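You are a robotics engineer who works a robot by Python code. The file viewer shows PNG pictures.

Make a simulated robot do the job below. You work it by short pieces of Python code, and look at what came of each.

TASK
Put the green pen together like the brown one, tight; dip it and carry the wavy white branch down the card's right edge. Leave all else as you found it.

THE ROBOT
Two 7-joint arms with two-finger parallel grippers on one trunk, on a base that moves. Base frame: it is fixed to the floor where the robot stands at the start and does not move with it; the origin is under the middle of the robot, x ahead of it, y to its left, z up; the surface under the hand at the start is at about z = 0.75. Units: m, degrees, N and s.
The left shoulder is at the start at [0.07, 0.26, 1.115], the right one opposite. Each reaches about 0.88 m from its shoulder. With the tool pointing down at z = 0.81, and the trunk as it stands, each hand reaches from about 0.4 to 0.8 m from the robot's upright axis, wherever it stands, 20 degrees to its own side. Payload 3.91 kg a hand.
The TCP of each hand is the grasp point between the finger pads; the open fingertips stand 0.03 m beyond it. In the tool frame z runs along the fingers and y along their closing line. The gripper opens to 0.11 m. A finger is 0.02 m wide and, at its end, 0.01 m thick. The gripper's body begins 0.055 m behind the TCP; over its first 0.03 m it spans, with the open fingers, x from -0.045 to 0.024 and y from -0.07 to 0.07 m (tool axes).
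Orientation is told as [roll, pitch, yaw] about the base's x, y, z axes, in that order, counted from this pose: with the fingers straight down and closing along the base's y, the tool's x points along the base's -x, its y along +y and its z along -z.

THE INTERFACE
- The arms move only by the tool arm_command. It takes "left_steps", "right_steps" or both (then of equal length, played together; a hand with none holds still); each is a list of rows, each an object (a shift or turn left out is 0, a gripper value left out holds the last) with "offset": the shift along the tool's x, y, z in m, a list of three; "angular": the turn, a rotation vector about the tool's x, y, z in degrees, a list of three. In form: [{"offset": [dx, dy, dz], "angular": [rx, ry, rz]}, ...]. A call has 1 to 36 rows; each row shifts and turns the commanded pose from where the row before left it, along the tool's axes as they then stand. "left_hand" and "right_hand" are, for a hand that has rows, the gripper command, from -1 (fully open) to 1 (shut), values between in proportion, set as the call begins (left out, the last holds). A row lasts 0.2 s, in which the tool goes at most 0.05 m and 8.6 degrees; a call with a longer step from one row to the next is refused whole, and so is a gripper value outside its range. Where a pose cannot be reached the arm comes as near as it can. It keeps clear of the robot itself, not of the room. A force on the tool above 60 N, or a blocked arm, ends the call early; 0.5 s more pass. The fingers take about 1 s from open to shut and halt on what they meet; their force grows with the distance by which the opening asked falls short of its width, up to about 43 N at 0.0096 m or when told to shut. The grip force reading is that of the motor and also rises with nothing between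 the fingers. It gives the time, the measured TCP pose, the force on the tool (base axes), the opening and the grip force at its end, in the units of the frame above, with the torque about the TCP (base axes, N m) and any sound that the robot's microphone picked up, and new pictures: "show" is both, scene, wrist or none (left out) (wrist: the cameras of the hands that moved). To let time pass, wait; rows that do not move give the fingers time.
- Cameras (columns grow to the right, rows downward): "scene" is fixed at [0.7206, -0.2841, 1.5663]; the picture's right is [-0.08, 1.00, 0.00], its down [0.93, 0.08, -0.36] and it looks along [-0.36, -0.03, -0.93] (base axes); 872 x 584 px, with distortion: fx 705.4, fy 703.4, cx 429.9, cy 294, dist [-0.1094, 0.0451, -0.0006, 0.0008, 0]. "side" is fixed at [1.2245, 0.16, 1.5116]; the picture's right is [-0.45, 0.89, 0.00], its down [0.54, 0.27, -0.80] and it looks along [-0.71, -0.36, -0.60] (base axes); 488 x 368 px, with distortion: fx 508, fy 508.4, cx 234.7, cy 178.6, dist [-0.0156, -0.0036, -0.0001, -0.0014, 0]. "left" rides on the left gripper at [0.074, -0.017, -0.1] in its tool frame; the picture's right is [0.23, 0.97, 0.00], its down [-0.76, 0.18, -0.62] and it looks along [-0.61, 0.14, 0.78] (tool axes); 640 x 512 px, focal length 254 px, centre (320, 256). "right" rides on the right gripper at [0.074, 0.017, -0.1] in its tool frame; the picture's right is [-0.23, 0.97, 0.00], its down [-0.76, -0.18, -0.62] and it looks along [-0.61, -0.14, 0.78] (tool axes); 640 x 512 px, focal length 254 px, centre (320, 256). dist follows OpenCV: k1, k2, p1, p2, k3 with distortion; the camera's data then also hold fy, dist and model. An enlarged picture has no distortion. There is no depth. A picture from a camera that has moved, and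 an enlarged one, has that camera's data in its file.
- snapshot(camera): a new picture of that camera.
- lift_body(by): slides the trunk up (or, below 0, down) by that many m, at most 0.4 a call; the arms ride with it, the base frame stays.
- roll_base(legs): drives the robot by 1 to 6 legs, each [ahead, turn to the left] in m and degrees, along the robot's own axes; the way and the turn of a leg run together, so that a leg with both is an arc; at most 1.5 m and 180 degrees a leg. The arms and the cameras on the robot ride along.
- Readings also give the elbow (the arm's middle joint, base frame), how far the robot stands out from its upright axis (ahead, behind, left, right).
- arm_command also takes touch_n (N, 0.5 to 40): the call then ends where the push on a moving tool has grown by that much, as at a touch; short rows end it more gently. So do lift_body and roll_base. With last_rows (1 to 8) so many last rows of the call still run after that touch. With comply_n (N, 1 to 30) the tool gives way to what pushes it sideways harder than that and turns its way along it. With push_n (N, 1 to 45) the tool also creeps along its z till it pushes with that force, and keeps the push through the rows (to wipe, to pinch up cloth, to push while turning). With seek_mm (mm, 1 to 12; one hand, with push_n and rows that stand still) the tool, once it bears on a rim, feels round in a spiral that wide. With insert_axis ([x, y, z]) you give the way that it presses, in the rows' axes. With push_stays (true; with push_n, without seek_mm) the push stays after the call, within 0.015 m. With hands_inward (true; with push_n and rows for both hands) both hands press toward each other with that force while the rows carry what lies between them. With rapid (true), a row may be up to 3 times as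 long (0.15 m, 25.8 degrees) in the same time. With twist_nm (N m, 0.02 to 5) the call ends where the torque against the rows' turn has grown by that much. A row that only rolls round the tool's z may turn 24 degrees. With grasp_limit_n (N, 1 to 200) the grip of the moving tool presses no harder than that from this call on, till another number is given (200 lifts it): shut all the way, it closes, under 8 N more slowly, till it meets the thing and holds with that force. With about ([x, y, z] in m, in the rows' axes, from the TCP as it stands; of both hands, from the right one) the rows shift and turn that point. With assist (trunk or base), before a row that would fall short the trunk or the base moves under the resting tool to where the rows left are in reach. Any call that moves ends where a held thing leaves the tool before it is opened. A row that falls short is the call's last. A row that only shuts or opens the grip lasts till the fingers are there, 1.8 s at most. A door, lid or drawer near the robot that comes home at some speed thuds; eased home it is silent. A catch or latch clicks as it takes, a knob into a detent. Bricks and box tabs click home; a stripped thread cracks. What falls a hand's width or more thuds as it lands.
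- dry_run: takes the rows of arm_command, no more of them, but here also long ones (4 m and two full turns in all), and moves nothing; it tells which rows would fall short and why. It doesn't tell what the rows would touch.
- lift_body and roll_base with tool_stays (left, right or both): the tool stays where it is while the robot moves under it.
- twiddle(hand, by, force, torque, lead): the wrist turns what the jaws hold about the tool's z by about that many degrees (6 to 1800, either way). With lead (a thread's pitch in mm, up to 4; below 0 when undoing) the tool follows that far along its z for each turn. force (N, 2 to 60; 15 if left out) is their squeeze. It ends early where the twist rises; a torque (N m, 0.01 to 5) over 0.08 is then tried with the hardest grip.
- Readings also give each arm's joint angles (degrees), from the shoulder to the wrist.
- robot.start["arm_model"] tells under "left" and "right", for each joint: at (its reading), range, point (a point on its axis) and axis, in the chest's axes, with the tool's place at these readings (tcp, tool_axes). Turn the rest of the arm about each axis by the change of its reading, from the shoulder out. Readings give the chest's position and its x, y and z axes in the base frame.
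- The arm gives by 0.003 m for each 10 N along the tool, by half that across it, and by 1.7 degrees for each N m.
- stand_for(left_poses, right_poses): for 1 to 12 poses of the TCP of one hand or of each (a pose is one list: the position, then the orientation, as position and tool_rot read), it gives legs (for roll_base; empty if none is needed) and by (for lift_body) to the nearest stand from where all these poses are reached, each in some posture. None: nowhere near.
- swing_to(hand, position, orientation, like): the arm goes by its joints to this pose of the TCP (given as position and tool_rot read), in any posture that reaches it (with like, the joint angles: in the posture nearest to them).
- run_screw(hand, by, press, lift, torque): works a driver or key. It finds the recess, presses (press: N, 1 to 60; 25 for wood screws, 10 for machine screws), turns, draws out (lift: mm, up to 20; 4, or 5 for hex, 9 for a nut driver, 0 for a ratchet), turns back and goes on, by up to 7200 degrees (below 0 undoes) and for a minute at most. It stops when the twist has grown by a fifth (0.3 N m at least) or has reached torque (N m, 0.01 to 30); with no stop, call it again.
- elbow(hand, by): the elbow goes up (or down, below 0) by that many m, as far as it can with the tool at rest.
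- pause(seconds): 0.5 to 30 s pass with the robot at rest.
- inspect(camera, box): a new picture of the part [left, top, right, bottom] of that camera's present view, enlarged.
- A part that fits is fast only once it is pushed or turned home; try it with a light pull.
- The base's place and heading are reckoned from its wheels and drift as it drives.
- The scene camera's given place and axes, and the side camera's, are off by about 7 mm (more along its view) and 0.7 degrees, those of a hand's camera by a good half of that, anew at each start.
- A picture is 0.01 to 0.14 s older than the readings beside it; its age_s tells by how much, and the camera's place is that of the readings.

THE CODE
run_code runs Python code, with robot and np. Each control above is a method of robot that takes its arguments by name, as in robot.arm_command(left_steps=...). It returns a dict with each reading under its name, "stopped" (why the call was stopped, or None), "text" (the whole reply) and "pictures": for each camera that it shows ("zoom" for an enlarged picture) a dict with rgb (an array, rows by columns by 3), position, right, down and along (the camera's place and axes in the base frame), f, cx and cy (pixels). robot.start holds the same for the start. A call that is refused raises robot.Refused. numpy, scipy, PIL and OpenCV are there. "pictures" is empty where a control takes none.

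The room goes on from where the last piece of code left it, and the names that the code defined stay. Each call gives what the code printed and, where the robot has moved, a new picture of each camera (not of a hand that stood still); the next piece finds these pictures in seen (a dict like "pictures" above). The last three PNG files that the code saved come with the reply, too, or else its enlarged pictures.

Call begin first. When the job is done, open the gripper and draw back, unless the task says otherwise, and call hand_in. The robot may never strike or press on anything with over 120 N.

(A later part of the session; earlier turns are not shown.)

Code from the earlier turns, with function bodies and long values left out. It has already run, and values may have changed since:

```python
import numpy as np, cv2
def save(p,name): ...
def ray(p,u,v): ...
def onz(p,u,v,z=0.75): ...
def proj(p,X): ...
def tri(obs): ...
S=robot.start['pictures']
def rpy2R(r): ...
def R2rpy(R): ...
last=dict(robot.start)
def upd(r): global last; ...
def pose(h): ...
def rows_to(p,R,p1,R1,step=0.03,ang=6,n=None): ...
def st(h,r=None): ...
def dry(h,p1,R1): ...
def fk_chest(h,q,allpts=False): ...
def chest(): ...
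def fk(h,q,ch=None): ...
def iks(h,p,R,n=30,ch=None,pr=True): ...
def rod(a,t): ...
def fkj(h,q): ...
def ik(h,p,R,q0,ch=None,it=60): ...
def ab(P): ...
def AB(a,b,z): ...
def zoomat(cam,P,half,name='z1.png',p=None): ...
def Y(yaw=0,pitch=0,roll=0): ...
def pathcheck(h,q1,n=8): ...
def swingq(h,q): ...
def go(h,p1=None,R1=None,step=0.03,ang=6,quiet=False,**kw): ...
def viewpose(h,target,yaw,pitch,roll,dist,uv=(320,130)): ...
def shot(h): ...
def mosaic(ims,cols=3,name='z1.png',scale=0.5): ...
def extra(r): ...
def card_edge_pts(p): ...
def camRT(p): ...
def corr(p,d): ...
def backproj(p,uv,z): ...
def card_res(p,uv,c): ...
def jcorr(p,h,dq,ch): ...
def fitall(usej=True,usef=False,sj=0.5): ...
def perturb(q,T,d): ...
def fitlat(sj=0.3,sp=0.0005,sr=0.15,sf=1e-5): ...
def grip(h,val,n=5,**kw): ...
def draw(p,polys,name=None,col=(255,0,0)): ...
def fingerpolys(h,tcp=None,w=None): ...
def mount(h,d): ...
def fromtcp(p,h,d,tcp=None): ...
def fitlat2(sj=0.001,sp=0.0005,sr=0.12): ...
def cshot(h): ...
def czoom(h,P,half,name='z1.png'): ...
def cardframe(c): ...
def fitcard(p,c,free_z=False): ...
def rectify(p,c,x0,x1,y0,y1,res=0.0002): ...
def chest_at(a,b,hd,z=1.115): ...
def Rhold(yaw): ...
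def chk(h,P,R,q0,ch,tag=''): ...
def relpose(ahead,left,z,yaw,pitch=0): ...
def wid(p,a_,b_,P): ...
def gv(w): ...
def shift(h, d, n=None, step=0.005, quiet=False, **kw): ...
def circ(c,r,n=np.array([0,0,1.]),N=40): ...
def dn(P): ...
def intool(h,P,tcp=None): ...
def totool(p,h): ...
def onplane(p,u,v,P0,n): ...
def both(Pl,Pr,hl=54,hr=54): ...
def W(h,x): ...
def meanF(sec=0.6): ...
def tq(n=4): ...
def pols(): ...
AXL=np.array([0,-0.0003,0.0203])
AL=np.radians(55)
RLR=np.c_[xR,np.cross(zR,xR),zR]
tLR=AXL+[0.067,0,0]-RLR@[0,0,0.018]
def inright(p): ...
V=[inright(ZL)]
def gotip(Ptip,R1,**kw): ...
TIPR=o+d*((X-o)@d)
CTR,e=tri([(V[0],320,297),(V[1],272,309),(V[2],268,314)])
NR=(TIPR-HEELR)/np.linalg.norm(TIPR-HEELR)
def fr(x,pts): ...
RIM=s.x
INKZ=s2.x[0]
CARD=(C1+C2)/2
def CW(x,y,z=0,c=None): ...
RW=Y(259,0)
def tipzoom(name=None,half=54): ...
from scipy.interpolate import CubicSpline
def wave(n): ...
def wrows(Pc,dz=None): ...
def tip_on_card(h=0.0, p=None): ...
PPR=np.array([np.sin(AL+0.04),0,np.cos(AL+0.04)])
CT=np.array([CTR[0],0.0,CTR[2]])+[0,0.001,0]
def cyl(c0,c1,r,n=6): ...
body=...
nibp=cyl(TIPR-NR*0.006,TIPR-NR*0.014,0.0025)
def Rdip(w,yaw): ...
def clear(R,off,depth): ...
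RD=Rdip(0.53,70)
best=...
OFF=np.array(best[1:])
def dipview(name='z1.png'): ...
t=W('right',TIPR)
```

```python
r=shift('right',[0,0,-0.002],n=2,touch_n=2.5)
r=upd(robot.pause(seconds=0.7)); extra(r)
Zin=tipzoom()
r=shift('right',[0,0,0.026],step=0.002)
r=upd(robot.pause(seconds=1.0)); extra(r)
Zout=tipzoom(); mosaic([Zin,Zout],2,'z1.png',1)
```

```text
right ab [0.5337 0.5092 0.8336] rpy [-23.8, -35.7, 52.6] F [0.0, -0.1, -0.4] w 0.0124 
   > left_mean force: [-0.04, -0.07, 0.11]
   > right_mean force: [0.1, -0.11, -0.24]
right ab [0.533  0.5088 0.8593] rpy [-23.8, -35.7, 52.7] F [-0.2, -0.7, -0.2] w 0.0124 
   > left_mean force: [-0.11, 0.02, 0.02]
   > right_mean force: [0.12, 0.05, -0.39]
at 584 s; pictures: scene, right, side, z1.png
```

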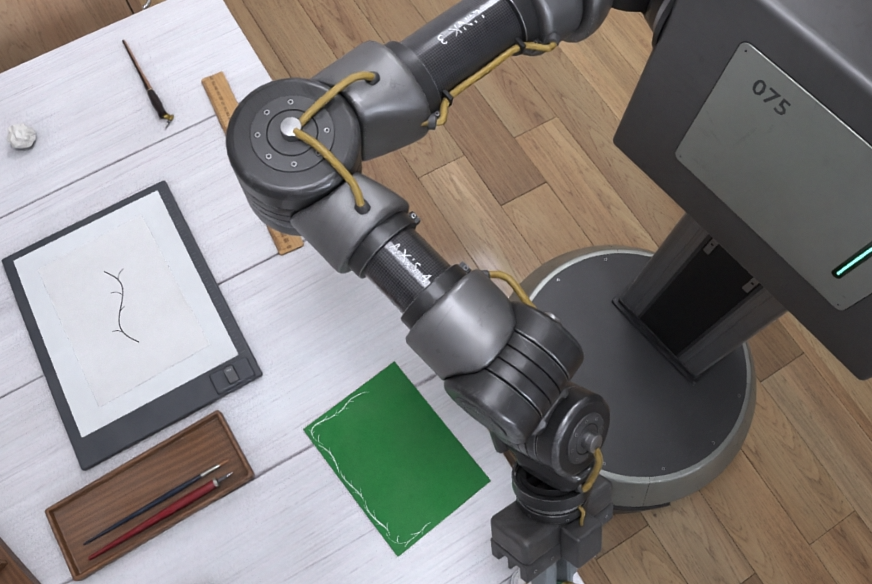

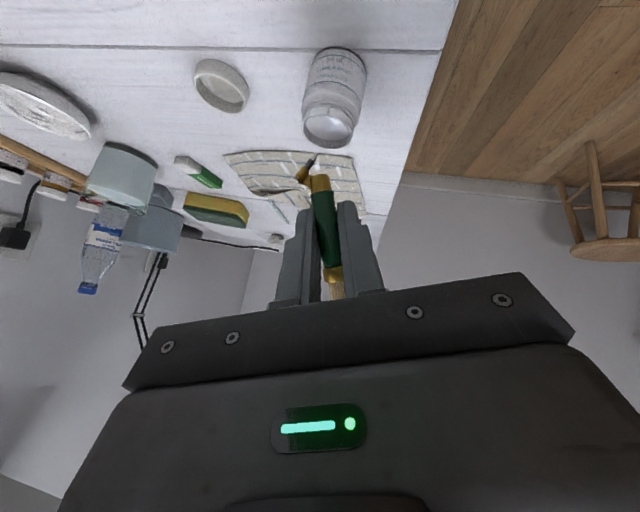

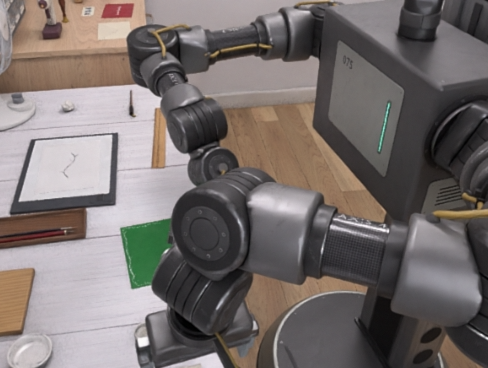

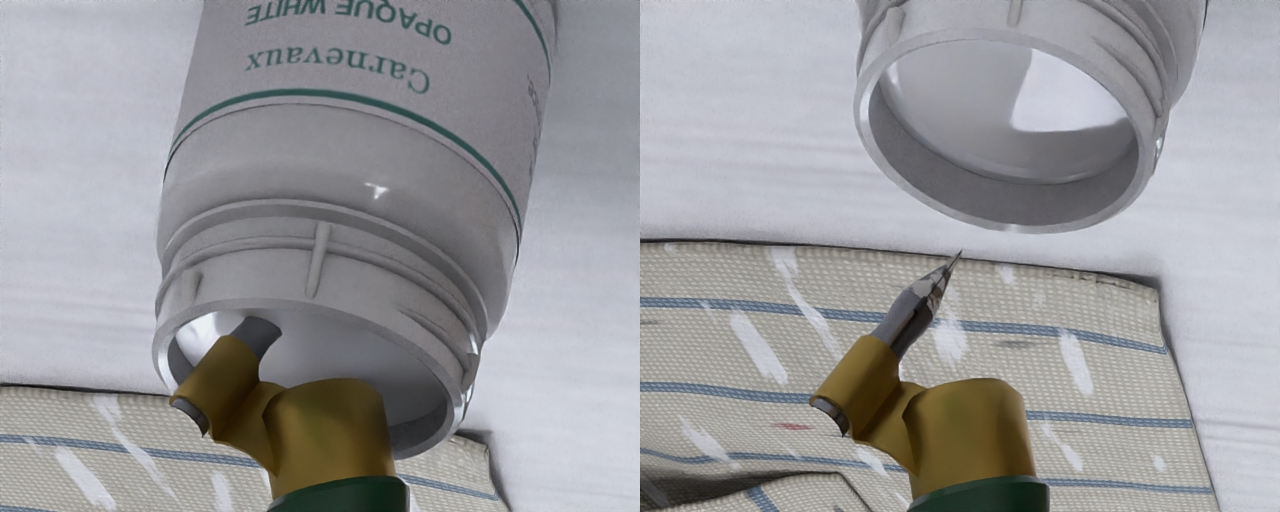

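```python
t=W('right',TIPR)
r=gotip(t+[0,0,0.035],RD,quiet=True,step=0.015)
r=gotip(AB(0.505,0.43,0.85),Y(140,-15,-10),quiet=True,step=0.02,ang=5)
r=gotip(AB(0.52,0.30,0.84),Y(200,0),quiet=True,step=0.02,ang=5)
r=gotip(AB(0.54,0.21,0.81),RW,quiet=True,step=0.02,ang=5)
r=gotip(CW(0.095,-0.02,0.02),RW,quiet=True,step=0.015)
START=np.array([79.5,-19.6])
r=gotip(CW(START[0]/1000,START[1]/1000,0.005),RW,step=0.006)
p=cshot('right'); c,e=fitcard(p,CARD,True); o,rt,up=cardframe(c); t=W('right',TIPR)-o; print('free z',np.array([t@rt,t@up,t[2]])*1000,e)
hh=W('right',TIPR)[2]-0.7503; print(hh,tip_on_card(hh,p))
z=tipzoom('z1.png')
```

```text
right ab [0.5896 0.2015 0.8002] rpy [-0.2, 0.0, -155.8] F [0.5, -0.4, -0.2] w 0.0124 J [ 101   26 -118  112  -65    1  -76] 
free z [ 80.1882 -19.2131   5.1019] 0.1611531399004756
0.004119083703387316 [ 80.7039 -19.3141   0.2907]
at 596 s; pictures: scene, right, side, z1.png
```

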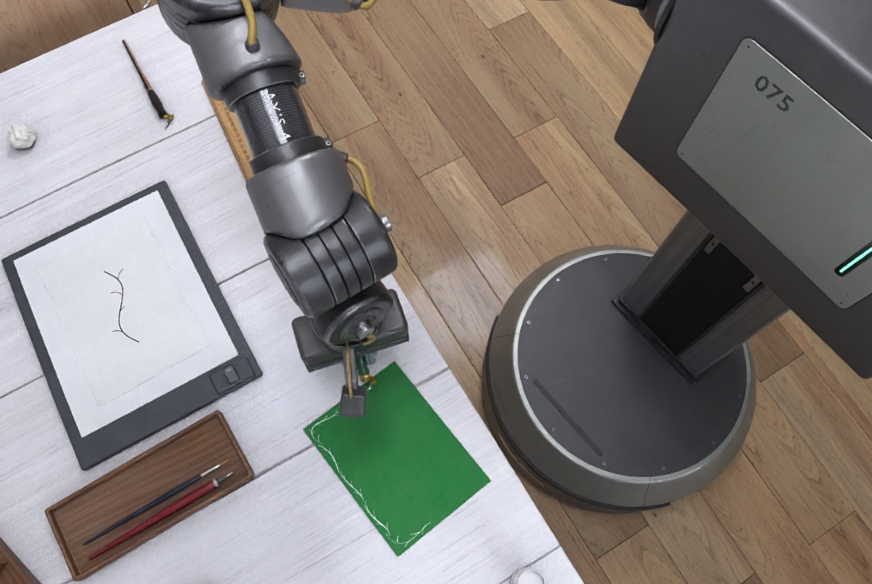

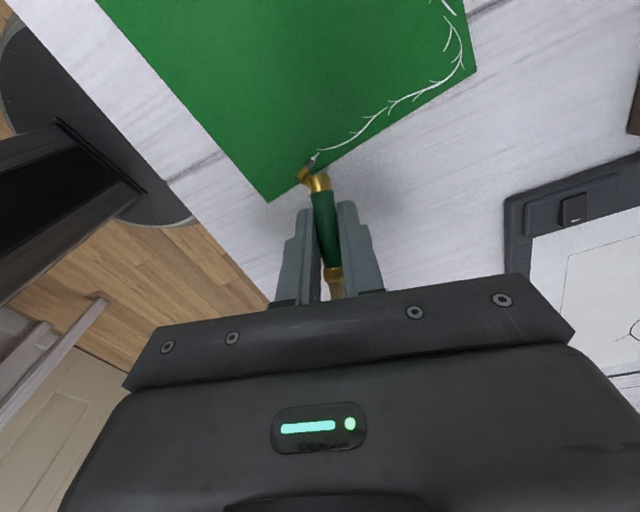

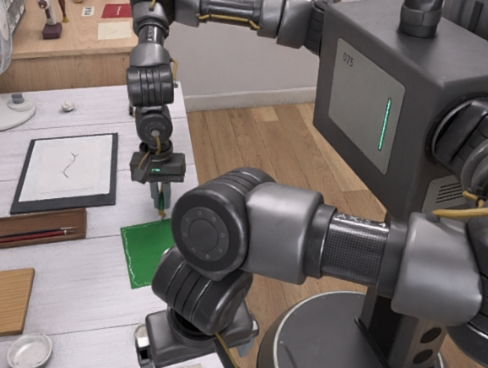

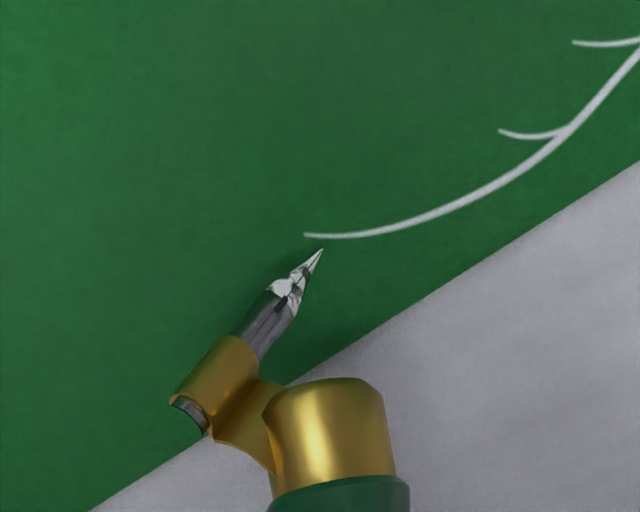

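```python
zt=totool(z,'right'); o_,d_=ray(zt,321.5,250); TIPR=o_+d_*((TIPR-o_)@d_); print(TIPR*1000)
t=W('right',TIPR); zc=c[5]; land=np.r_[t[:2],zc]; print('height',t[2]-zc,'landing px',proj(z,land))
endp=onz(z,304,235,zc); tgt=onz(z,314,236,zc); back=onz(z,350,235,zc)
o,rt,up=cardframe(c); tc=lambda P:np.array([(P-o)@rt,(P-o)@up])*1000
print('end',tc(endp),'tgt',tc(tgt),'back',tc(back),'land',tc(land))
print('scale px/mm',np.linalg.norm(proj(z,land+rt*0.001)-proj(z,land)))
```

```text
[35.2955  2.6963 45.8984]
height 0.004975318197042222 landing px [321.681  234.2397]
end [ 79.096 -20.29 ] tgt [ 79.7124 -19.5048] back [ 81.5622 -16.4385] land [ 79.9828 -18.7703]
scale px/mm 10.32092829377405
at 596 s; pictures: none, as the robot has not moved
```

```python
def wave2(n):
    cs=CubicSpline([18.7,27.5,37,46.5,55,61.8],[80.1,76.5,80.4,84.9,82.9,78.6],bc_type=((1,-0.68),(1,-0.75)))
    y=np.linspace(18.7,61.8,400); P=np.c_[cs(y),-y]; s=np.r_[0,np.cumsum(np.linalg.norm(np.diff(P,axis=0),axis=1))]
    t=np.linspace(0,s[-1],n+1); return np.c_[np.interp(t,s,P[:,0]),np.interp(t,s,P[:,1])]/1000
Pc=wave2(26); dl=Pc[-1]-Pc[-2]; Pc=np.vstack([Pc,Pc[-1]+dl*0.7,Pc[-1]+dl*1.0,Pc[-1]+dl*1.0])
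dz=np.zeros(len(Pc)-1); dz[:2]=-0.000125; dz[-3:]=[0.002,0.004,0.005]
print((Pc*1000).round(1).tolist())
rows=wrows(Pc,dz)
r=shift('right',[0,0,-0.008],n=27,touch_n=1.0)
zt_=W('right',TIPR)[2]
if r['stopped'] and zt_<0.7522:
    r=upd(robot.arm_command(right_steps=rows,touch_n=4.5)); extra(r); st('right')
    if r['stopped']: r=shift('right',[0,0,0.008],n=2)
else: print('no sure touch',zt_)
p=cshot('right'); c,e=fitcard(p,CARD,False)
z=czoom('right',CW(0.08,-0.035),70,'z1.png')
```

```text
[[80.1, -18.7], [79.1, -20.2], [78.2, -21.8], [77.4, -23.5], [76.8, -25.2], [76.5, -27.0], [76.6, -28.8], [77.0, -30.6], [77.7, -32.3], [78.6, -33.9], [79.5, -35.5], [80.4, -37.1], [81.4, -38.6], [82.4, -40.2], [83.2, -41.8], [84.0, -43.4], [84.6, -45.2], [84.9, -47.0], [84.9, -48.8], [84.6, -50.6], [84.1, -52.3], [83.4, -54.0], [82.6, -55.7], [81.7, -57.2], [80.7, -58.8], [79.7, -60.3], [78.6, -61.8], [77.8, -62.8], [77.5, -63.3], [77.5, -63.3]]
right ab [0.5878 0.2007 0.7962] rpy [-0.2, 0.1, -155.8] F [0.2, 0.1, 0.1] w 0.0124 stopped in row 16 (right hand): the force on the tool changed by as much as was asked; the commanded pose now lies on the row's line, as far along as the tool got
   > stopped in row 16 (right hand): the force on the tool changed by as much as was asked; the commanded pose now lies on the row's line, as far along as the tool got
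right p [0.4733, -0.3337, 0.8077] rot [-0.2, 0.1, -155.8] F [-0.2, -0.5, -0.5] w 0.0124 gf 42.9 J [101.4, 27.1, -116.6, 122.6, -66.5, -2.4, -66.5] stop None
at 606 s; pictures: scene, right, side, z1.png
```

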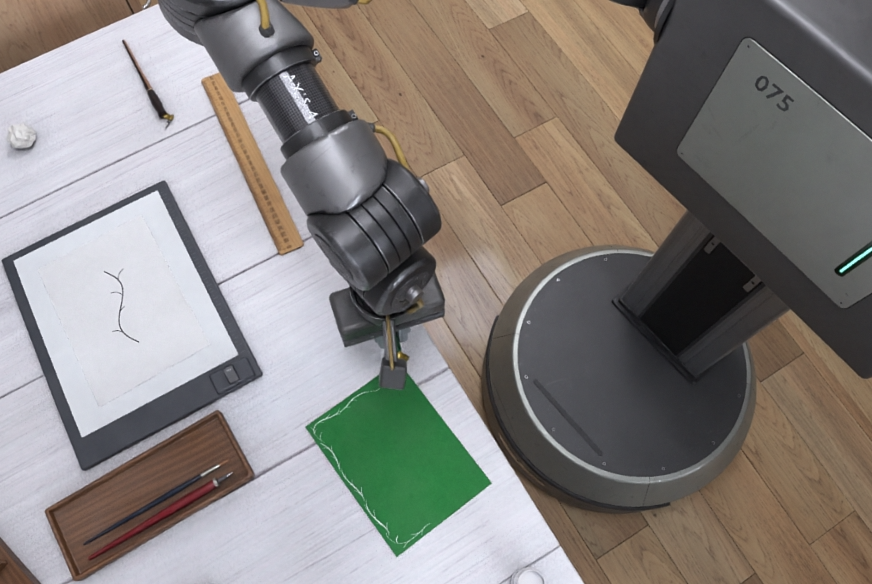

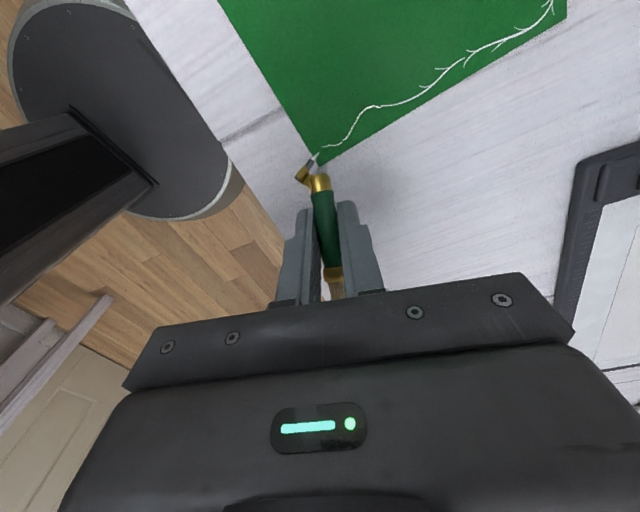

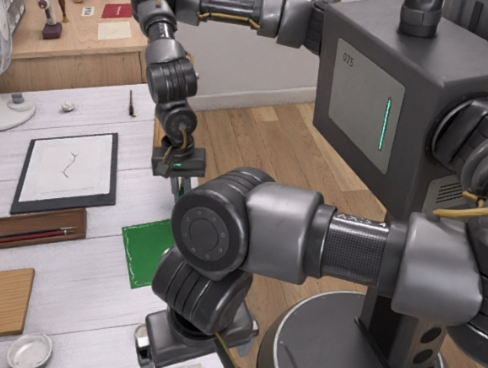

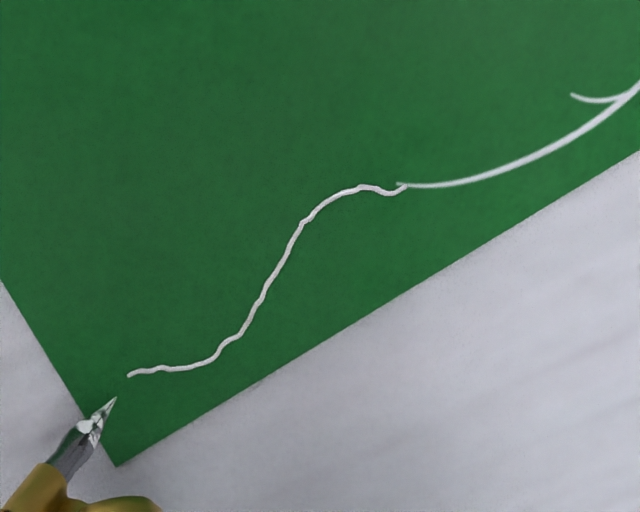

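```python
r=shift('right',[0,0,0.015],n=3,quiet=True)
r=gotip(CW(0.125,-0.03,0.04),RW,quiet=True,step=0.015)
p=cshot('right'); c,e=fitcard(p,CARD,False); print(c,e,'moved mm',(c[:2]-CARD[:2])*1000,'turned',np.degrees(c[2]-CARD[2]))
o,rt,up=cardframe(c)
z=czoom('right',o+rt*0.083-up*0.03,80,'z2.png')
im=rectify(z,c,0.055,0.097,-0.072,0.02,0.0001); save(im,'z1.png')
m=(im[...,0]>140); 
for py in range(400,900,30):
    xs=np.where(m[py,:335])[0]
    if len(xs): print('Y',round(20-py*0.1,1),'X',round(55+xs.mean()*0.1,1),'w',len(xs)/10)
```

```text
[ 0.6065 -0.3125 -0.8319  0.1345  0.1807  0.75  ] 0.06743949530201107 moved mm [-0.4998  1.7773] turned -1.4877036163392956
Y -20.0 X 79.5 w 0.8
Y -23.0 X 77.8 w 0.7
Y -26.0 X 76.5 w 0.7
Y -29.0 X 76.3 w 0.5
Y -32.0 X 76.9 w 0.7
Y -35.0 X 78.8 w 0.8
Y -38.0 X 80.4 w 0.7
Y -41.0 X 82.2 w 0.8
Y -44.0 X 84.0 w 0.7
Y -47.0 X 84.2 w 0.7
Y -50.0 X 84.9 w 0.5
Y -53.0 X 83.9 w 0.7
Y -56.0 X 82.2 w 0.6
Y -59.0 X 81.2 w 0.6
Y -68.0 X 71.7 w 33.5
at 608 s; pictures: scene, right, side, z2.png, z1.png
```

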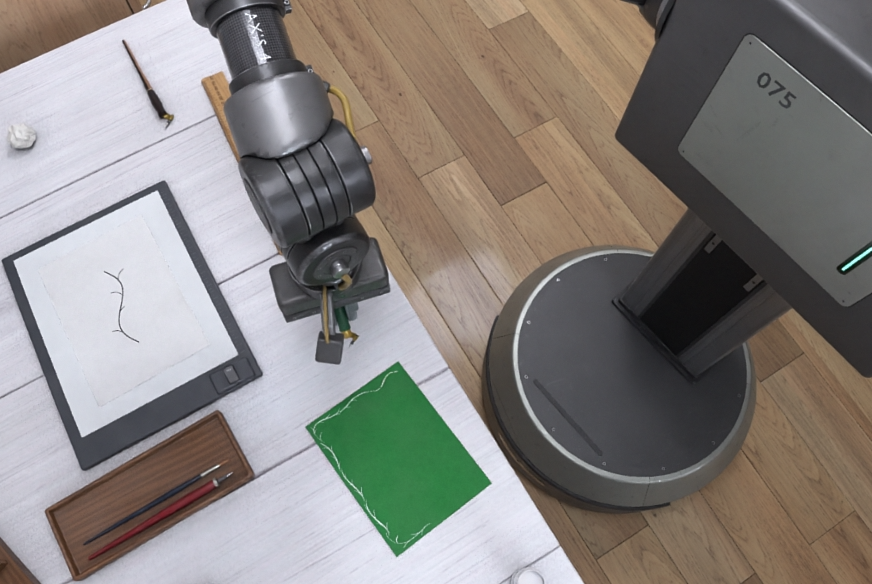

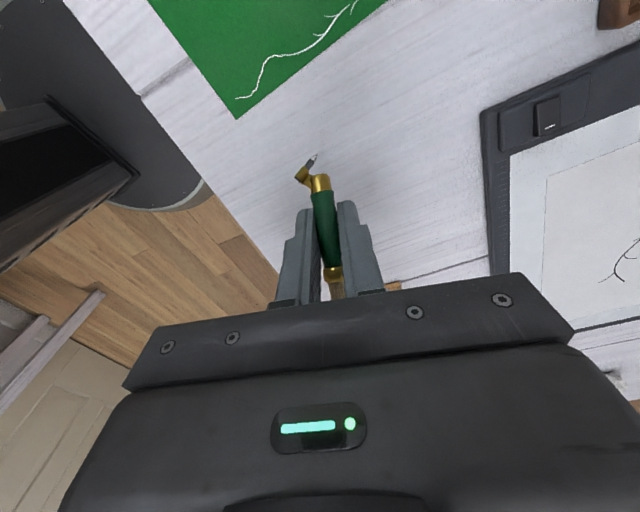

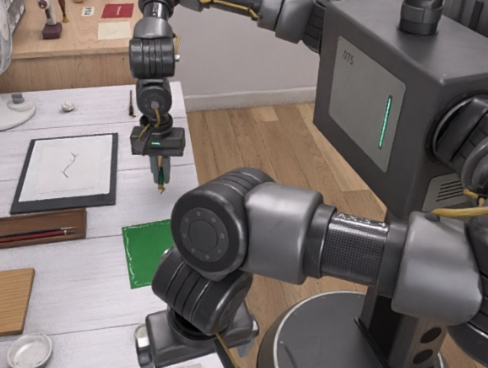

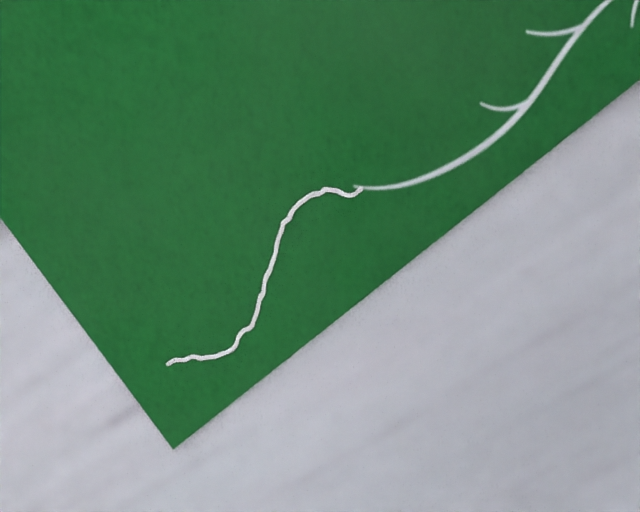

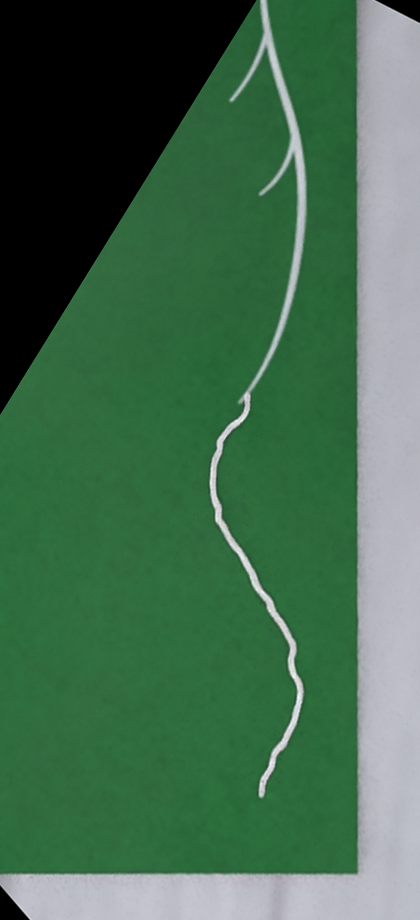

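```python
CARD2=c.copy()
r=gotip(AB(0.58,0.15,0.90),Y(230,0),quiet=True)
r=go('left',AB(0.52,0.68,1.0),Y(-80,-20),quiet=True)
r=upd(robot.roll_base(legs=[[0.13,0]])); print(r['stopped'],r['robot x, y, heading'],ab(np.array(r['chest position'])))
TLh=AB(0.74,0.36,1.02); RLh=Y(-78,-90)
r=gotip(AB(0.73,0.22,0.91),Y(170,-20),quiet=True)
r=go('right',TLh+RLh@tLR,RLh@RLR)
r=go('left',TLh-RLh[:,2]*0.16,Y(-78,-55),quiet=True); 
r=go('left',TLh-RLh[:,2]*0.10,RLh); print(ab(np.array(last['left_elbow'])))
grip('left',gv(0.036),5)
r=go('left',TLh-RLh[:,2]*0.05,RLh,step=0.015)
ZL=czoom('left',TLh+RLh@[0.03,0,0.02],170,None); ZR=czoom('right',W('right',[0,0,0.018]),90,None)
pl=[[TLh+RLh@(AXL+[-0.067,0,0]),TLh+RLh@(AXL+[0.096,0,0])]]
mosaic([draw(ZL,pl),draw(ZR,pl)],2,'z1.png',1)
```

```text
None [0.3937, 0.0183, -45.1] [0.2122 0.3329 1.1123]
right ab [0.7495 0.3263 0.965 ] rpy [-0.2, -54.9, 56.7] F [-1.6, 1.3, 0.2] w 0.0124 J [ 91  40 -89  99 -45  35  62] 
left ab [0.7198 0.4576 1.0203] rpy [83.7, -89.8, 143.3] F [1.0, 0.6, -0.5] w 0.1097 J [ 75  43 -86 109  -3  22  77] 
[0.4866 0.8853 1.0407]
left w 0.0356 gf 0.0 F [0.1, -0.4, -0.1] 
   > left_mean force: [-0.18, 0.3, 0.04]
   > right_mean force: [-0.04, 0.08, -0.44]
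left ab [0.7281 0.4082 1.0207] rpy [89.7, -89.8, 137.3] F [0.6, -0.4, 0.4] w 0.0356 J [ 76  36 -86 108  -3  16  77]
at 626 s; pictures: scene, right, left, side, z1.png
```

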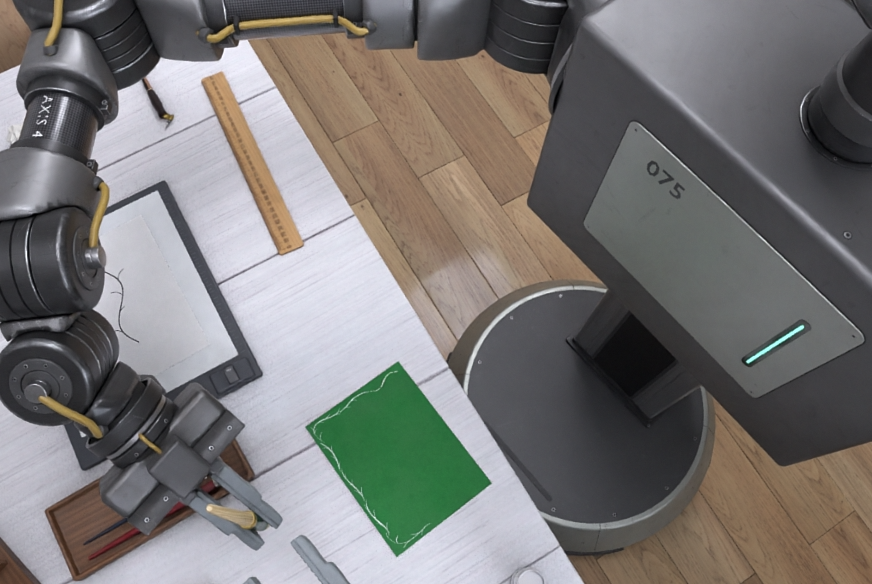

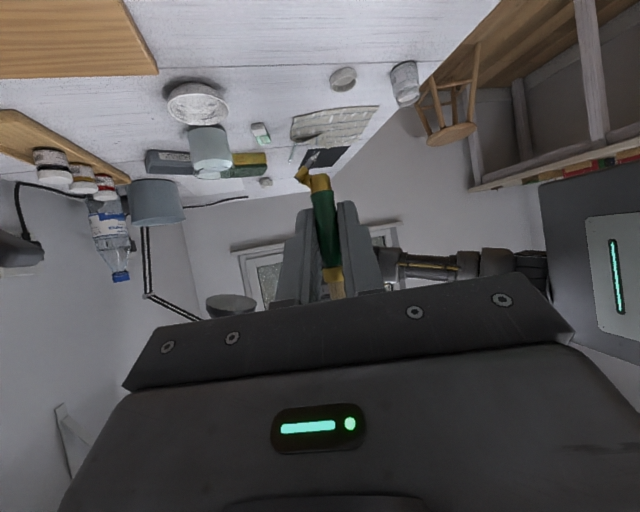

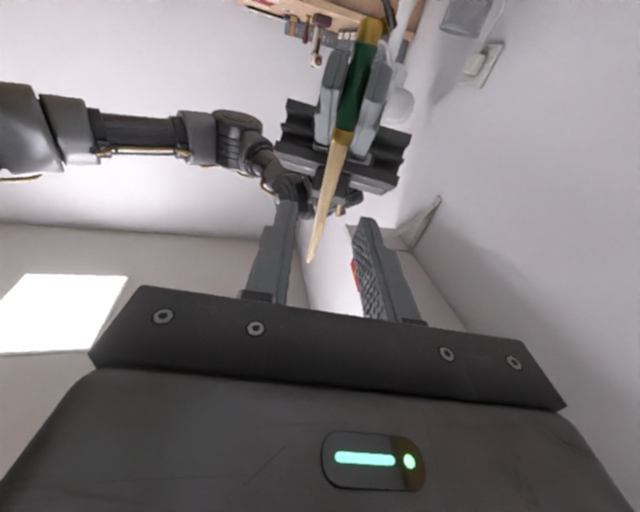

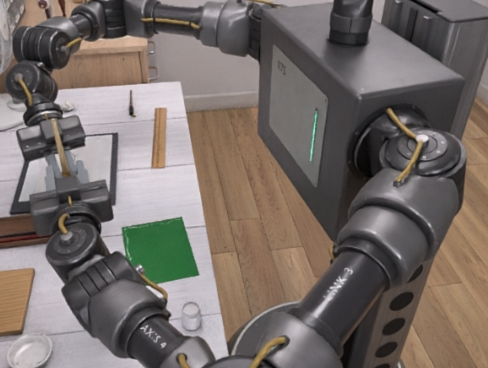

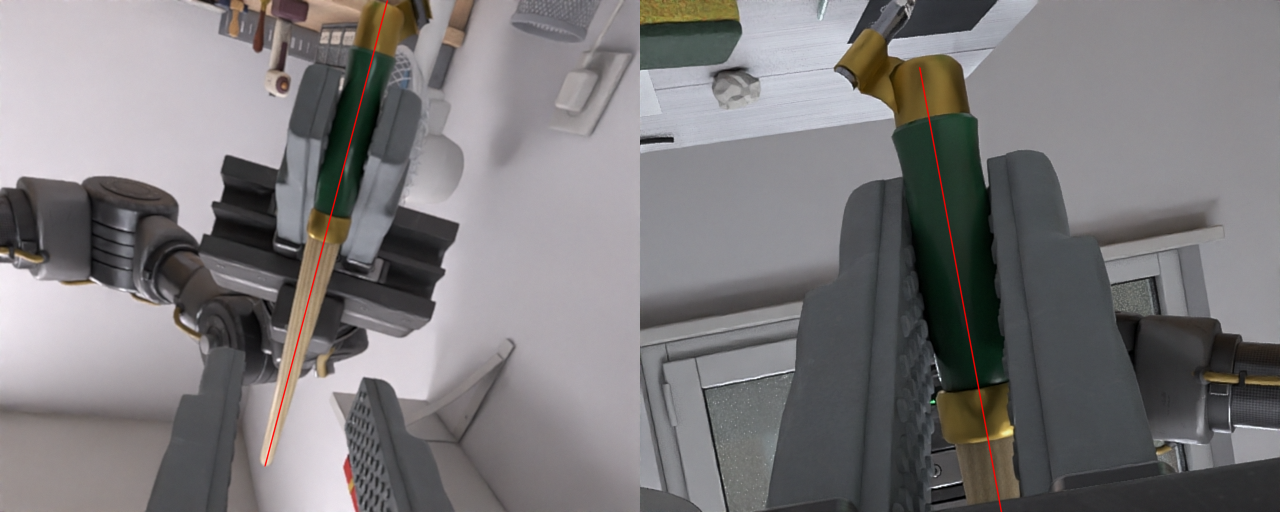

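```python
Vs=dict(V[2]); Vs.update(f=254.5,cx=320,cy=256)
TE,e=tri([(Vs,168,226),(inright(ZL),265,461)]); RC,e2=tri([(Vs,256,162),(inright(ZL),329,228)])
print(TE*1000,e,RC*1000,e2)
ax=CTR-TE; Lp=np.linalg.norm(ax); ax/=Lp; print(Lp,np.degrees(np.arctan2(ax[0],ax[2])))
T,R=pose('right'); axw=R@ax; shw=W('right',CTR)-axw*0.0585
zl=RLh[:,2]-axw*(RLh[:,2]@axw); zl/=np.linalg.norm(zl); RL2=np.c_[axw,np.cross(zl,axw),zl]
TL2=shw-axw*0.026-zl*0.024
print(ab(TL2),RL2.T@(TLh-TL2))
r=go('left',TL2-zl*0.03,RL2,step=0.01)
r=shift('left',TL2-pose('left')[0],step=0.003,touch_n=2.5)
ZL=czoom('left',W('left',[0.015,0,0.024]),70,None)
pl=[[W('left',[-0.03,0,0.024]),W('left',[0.026,0,0.024])],circ(W('left',[0.0335,0,0.024]),0.007,pose('left')[1][:,0])]
save(draw(ZL,pl),'z1.png')
r=robot.inspect(camera='scene',box=[160,460,320,584]); save(r['pictures']['zoom'],'z2.png')
```

```text
[-104.5564   -0.0145  -60.8505] [1.56, 1.56] [-19.4057  -1.1768   0.6961] [0.73, 0.73]
0.16092704674853986 53.95495269870456
[0.738  0.3608 1.0094] [-0.0106  0.0016  0.001 ]
left ab [0.732  0.3897 1.0083] rpy [-45.2, -88.8, -87.9] F [0.2, -0.3, -0.5] w 0.0356 J [ 75  33 -87 106  -3  15  77] 
left ab [0.7383 0.3608 1.011 ] rpy [-45.0, -88.8, -88.0] F [0.5, 0.3, 0.3] w 0.0356
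at 629 s; pictures: scene, left, side, z1.png, z2.png
```

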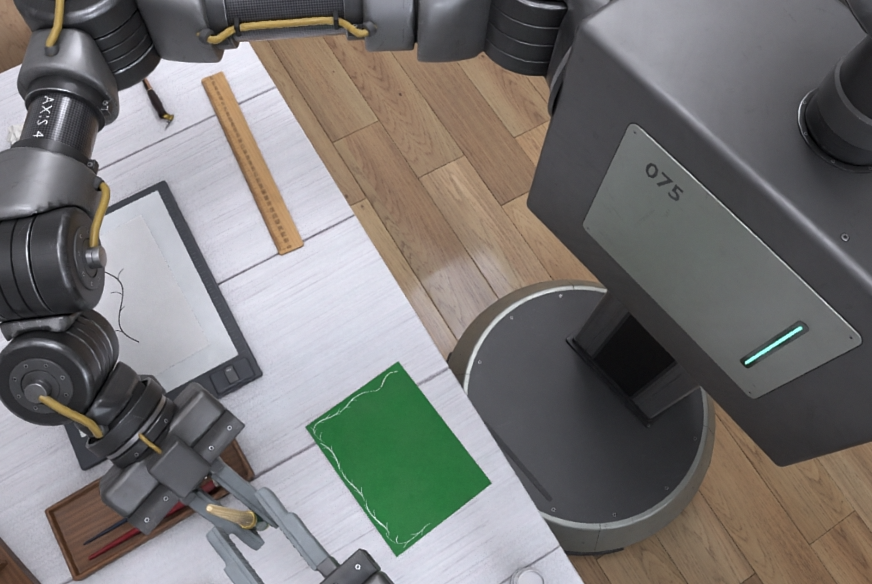

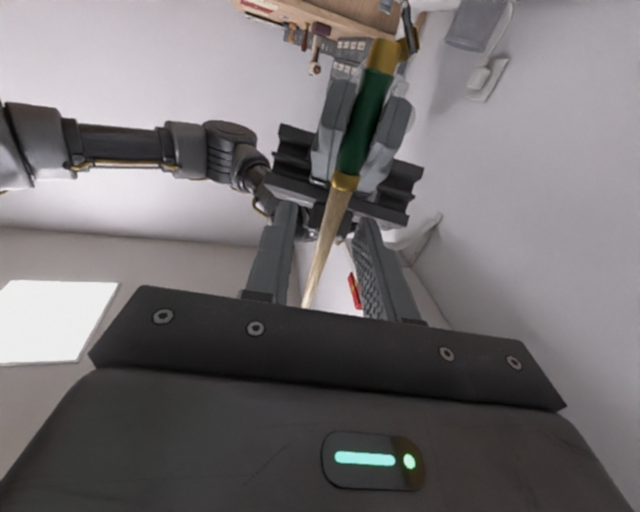

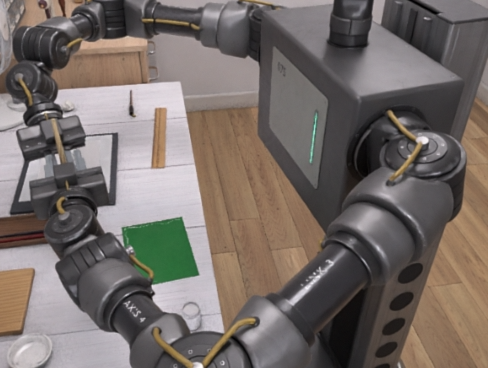

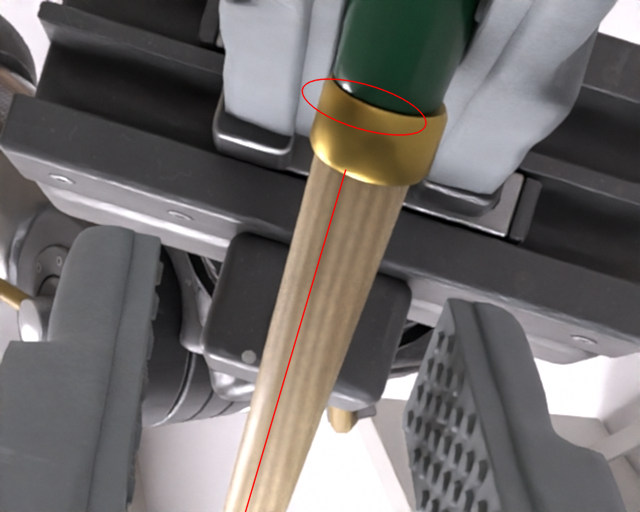

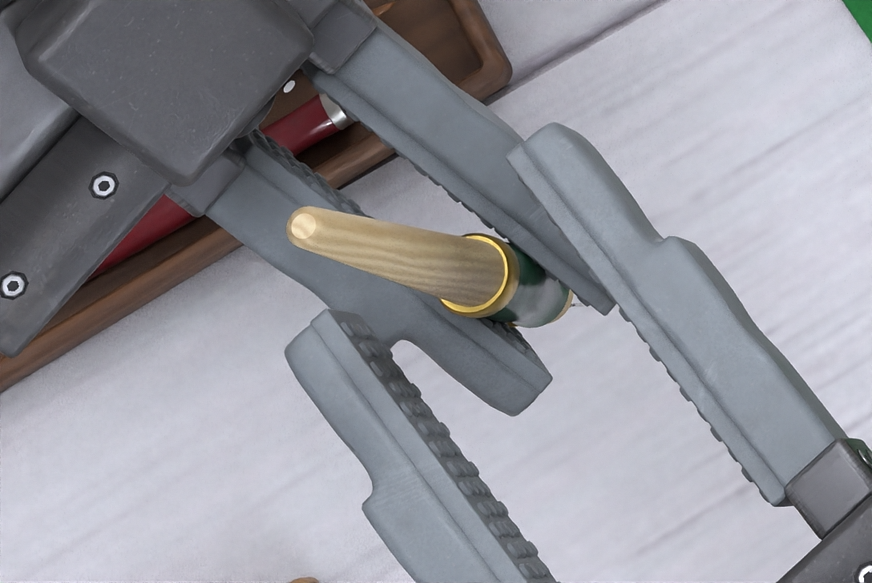

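```python
T,R=pose('left'); r=shift('left',R@[0,0.0012,0.002],n=2)
grip('left',1,7,grasp_limit_n=200)
print([ab(f) for f in meanF()])
if last['left_finger_force']>30 and last['left_width']>0.006:
    grip('right',gv(0.04),5)
    T,R=pose('right'); r=shift('right',-R[:,2]*0.07,step=0.008)
    ZR=czoom('right',W('left',[0.05,0,0.024]),110,'z1.png')
    r=robot.inspect(camera='scene',box=[160,460,320,584]); save(r['pictures']['zoom'],'z2.png')
```

```text
left ab [0.7397 0.3589 1.0108] rpy [-44.9, -88.8, -88.2] F [-0.4, 0.2, 0.4] w 0.0356 
left w 0.0087 gf 42.9 F [1.9, -1.4, -0.9] 
   > left_mean force: [1.64, -1.33, 0.1]
   > right_mean force: [-1.64, 1.47, -0.29]
[array([2.6143, 0.8918, 0.12  ]), array([-2.5438, -0.4773,  0.07  ])]
right w 0.0403 gf 0.0 F [0.5, -0.1, 0.4] 
   > left_mean force: [0.23, -0.42, -0.07]
   > right_mean force: [-0.33, 0.36, -0.05]
right ab [0.7708 0.273  1.0047] rpy [-0.3, -54.9, 57.2] F [0.5, -1.0, 0.2] w 0.0403
at 636 s; pictures: scene, right, left, side, z1.png, z2.png
```

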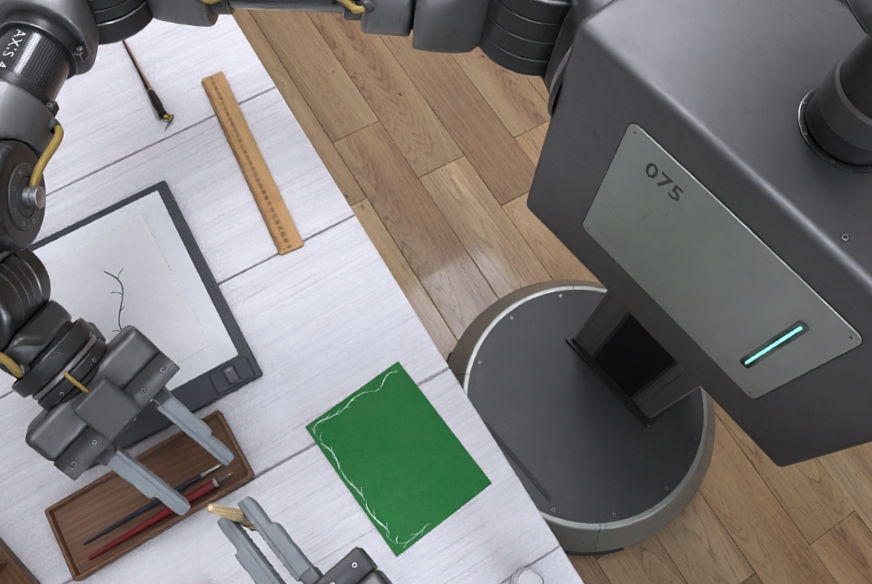

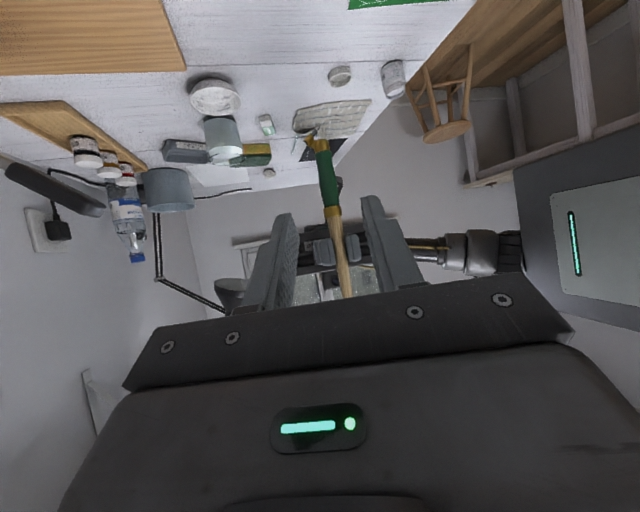

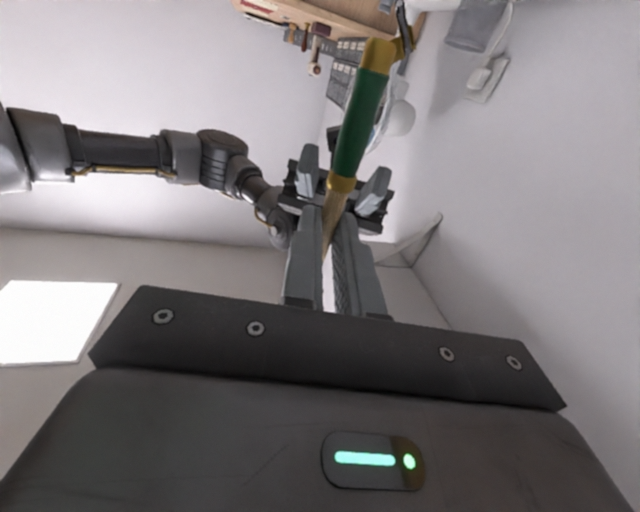

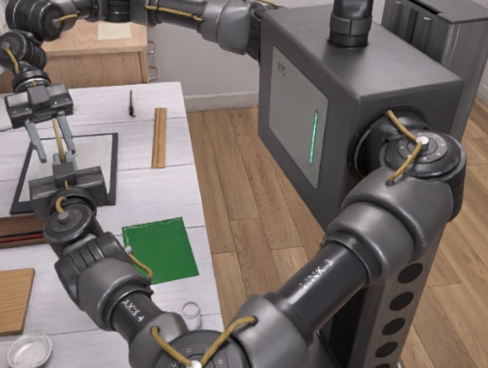

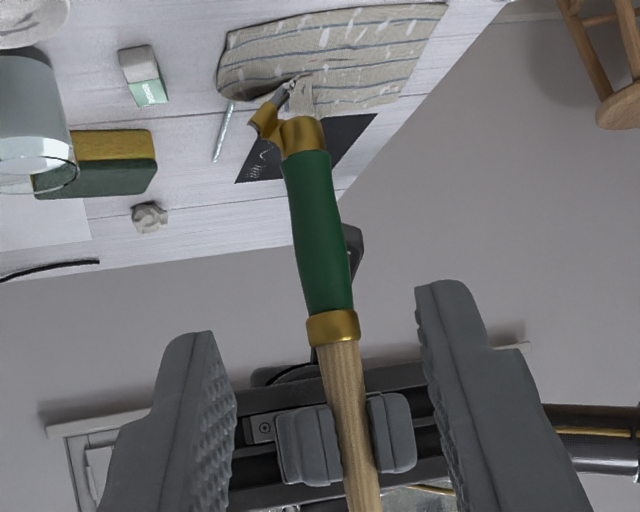

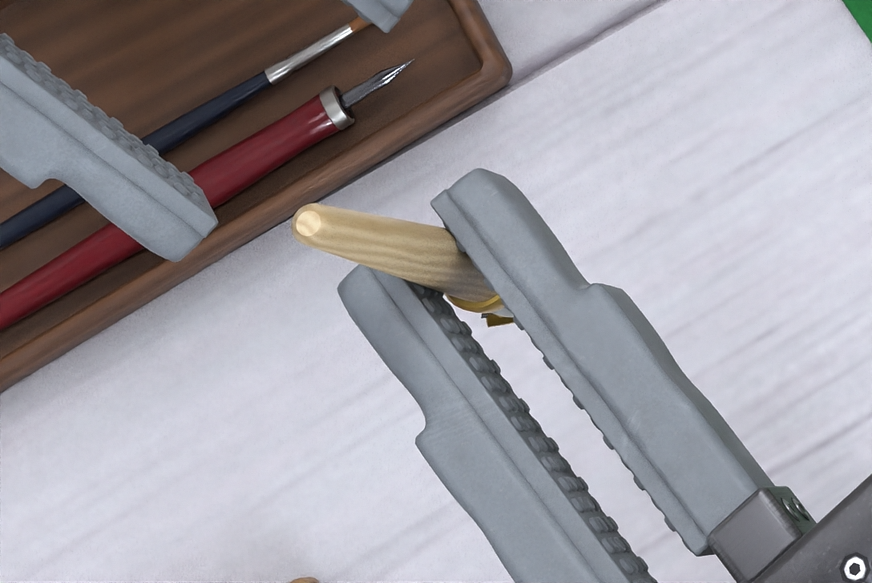

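```python
r=go('right',AB(0.70,0.08,1.03),Y(90,-25),quiet=True)
grip('right',-1,3)
r=go('left',AB(0.75,0.38,0.96),Y(-85,0),ang=5)
r=go('left',AB(0.755,0.38,0.85),Y(-85,0),step=0.02)
p=cshot('left')
pl=[[AB(0.755,0.38,0.757)+pose('left')[1][:,0]*s for s in(-0.08,0.10)]]
save(draw(p,pl),'z1.png')
for n,(u,v) in dict(tray=(255,478),cardTL=(399,556),cardTR=(306,427)).items(): print(n,ab(onz(S['scene'],u,v)))
```

```text
right w 0.1095 gf 0.1 F [0.0, -1.3, 0.9] 
   > left_mean force: [0.07, -0.15, 0.0]
   > right_mean force: [0.14, -0.05, -0.3]
left ab [0.7497 0.3804 0.9608] rpy [-0.1, 0.3, -140.2] F [0.0, -0.5, 0.6] w 0.0088 J [ 119  -12 -118   75  -64   36   83] 
left ab [0.7536 0.3782 0.8486] rpy [0.3, 0.1, -140.1] F [0.8, 0.3, -0.2] w 0.0088 J [ 106  -13 -121   74  -60   25   84] 
tray [0.7733 0.2489 0.75  ]
cardTL [0.6723 0.4047 0.75  ]
cardTR [0.6955 0.2255 0.75  ]
at 646 s; pictures: scene, right, left, side, z1.png
```

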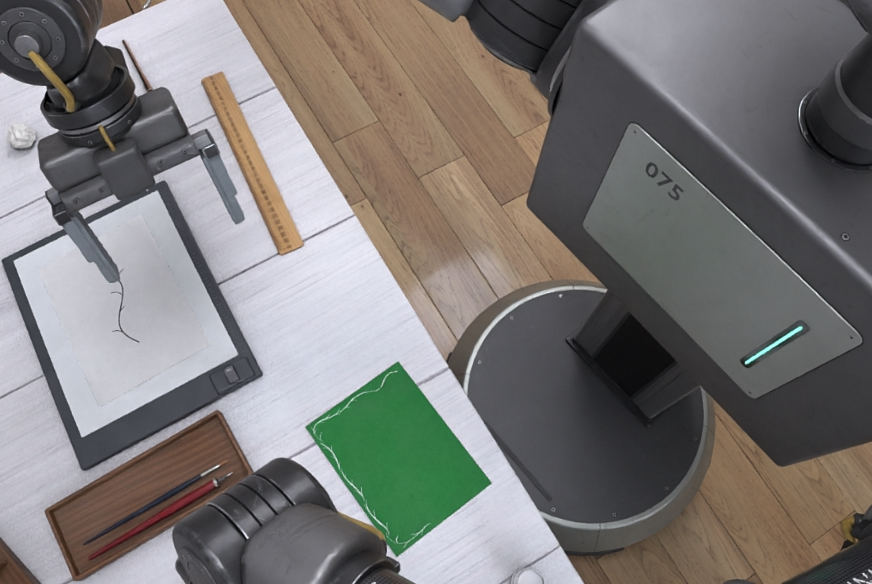

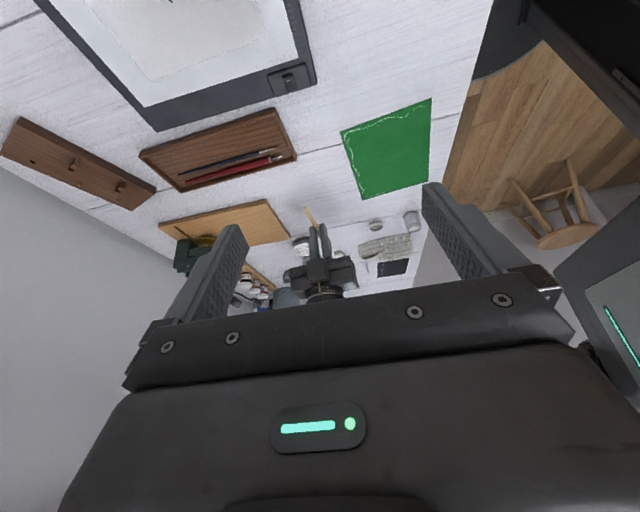

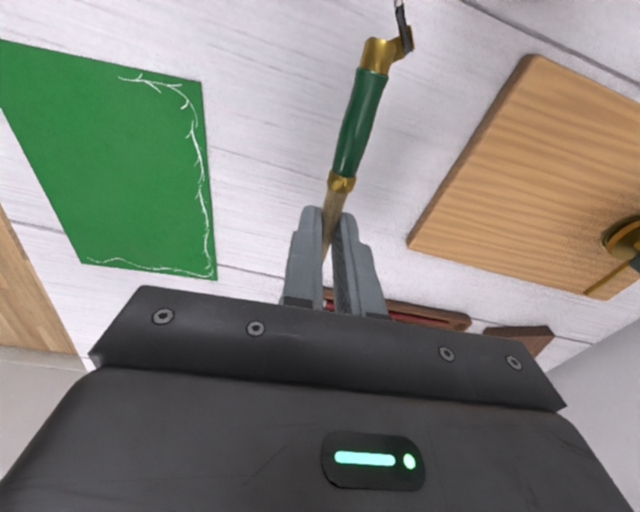

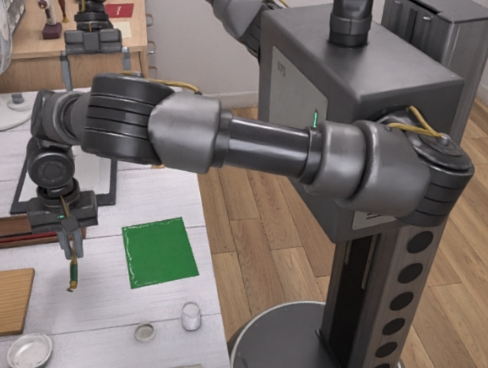

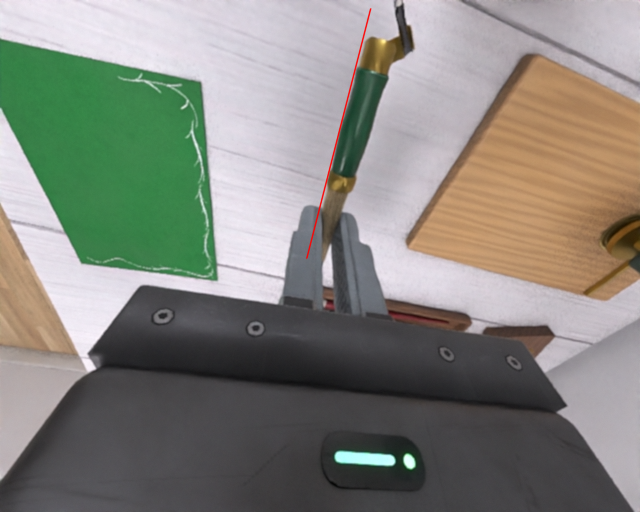

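```python
r=go('left',AB(0.755,0.38,0.80),Y(-85,0),step=0.012,quiet=True)
r=go('left',AB(0.755,0.38,0.789),Y(-85,0),step=0.004)
r=shift('left',[0,0,-0.012],n=30,touch_n=1.5)
print(meanF()[0],last['left_ft_torque'])
if r['stopped']:
    grip('left',gv(0.016),4); grip('left',gv(0.03),3)
    r=shift('left',[0,0,0.05],step=0.006)
    z=czoom('left',AB(0.752,0.42,0.757),130,'z1.png')
```

```text
left ab [0.7546 0.3821 0.7882] rpy [-0.2, 0.3, -140.0] F [0.1, 0.5, 0.5] w 0.0088 J [ 100  -14 -124   69  -59   21   82] 
left ab [0.7553 0.3807 0.7804] rpy [-0.2, 0.3, -140.0] F [-0.3, 1.5, 0.8] w 0.0088 stopped in row 21 (left hand): the force on the tool changed by as much as was asked; the commanded pose now lies on the row's line, as far along as the tool got
   > stopped in row 21 (left hand): the force on the tool changed by as much as was asked; the commanded pose now lies on the row's line, as far along as the tool got
[0.03 0.18 0.66] [0.0, -0.01, 0.01]
left w 0.0161 gf 0.1 F [-0.1, 0.3, 1.2] 
   > left_mean force: [-0.16, 0.43, 0.47]
   > right_mean force: [-0.22, 0.12, -0.14]
left w 0.0296 gf 0.0 F [0.1, 0.0, 0.9] 
   > left_mean force: [0.05, 0.42, 0.82]
   > right_mean force: [-0.06, -0.16, 0.36]
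left ab [0.7555 0.3805 0.8314] rpy [-0.3, 0.3, -139.9] F [-0.4, -0.7, -0.2] w 0.0296
at 659 s; pictures: scene, left, side, z1.png
```

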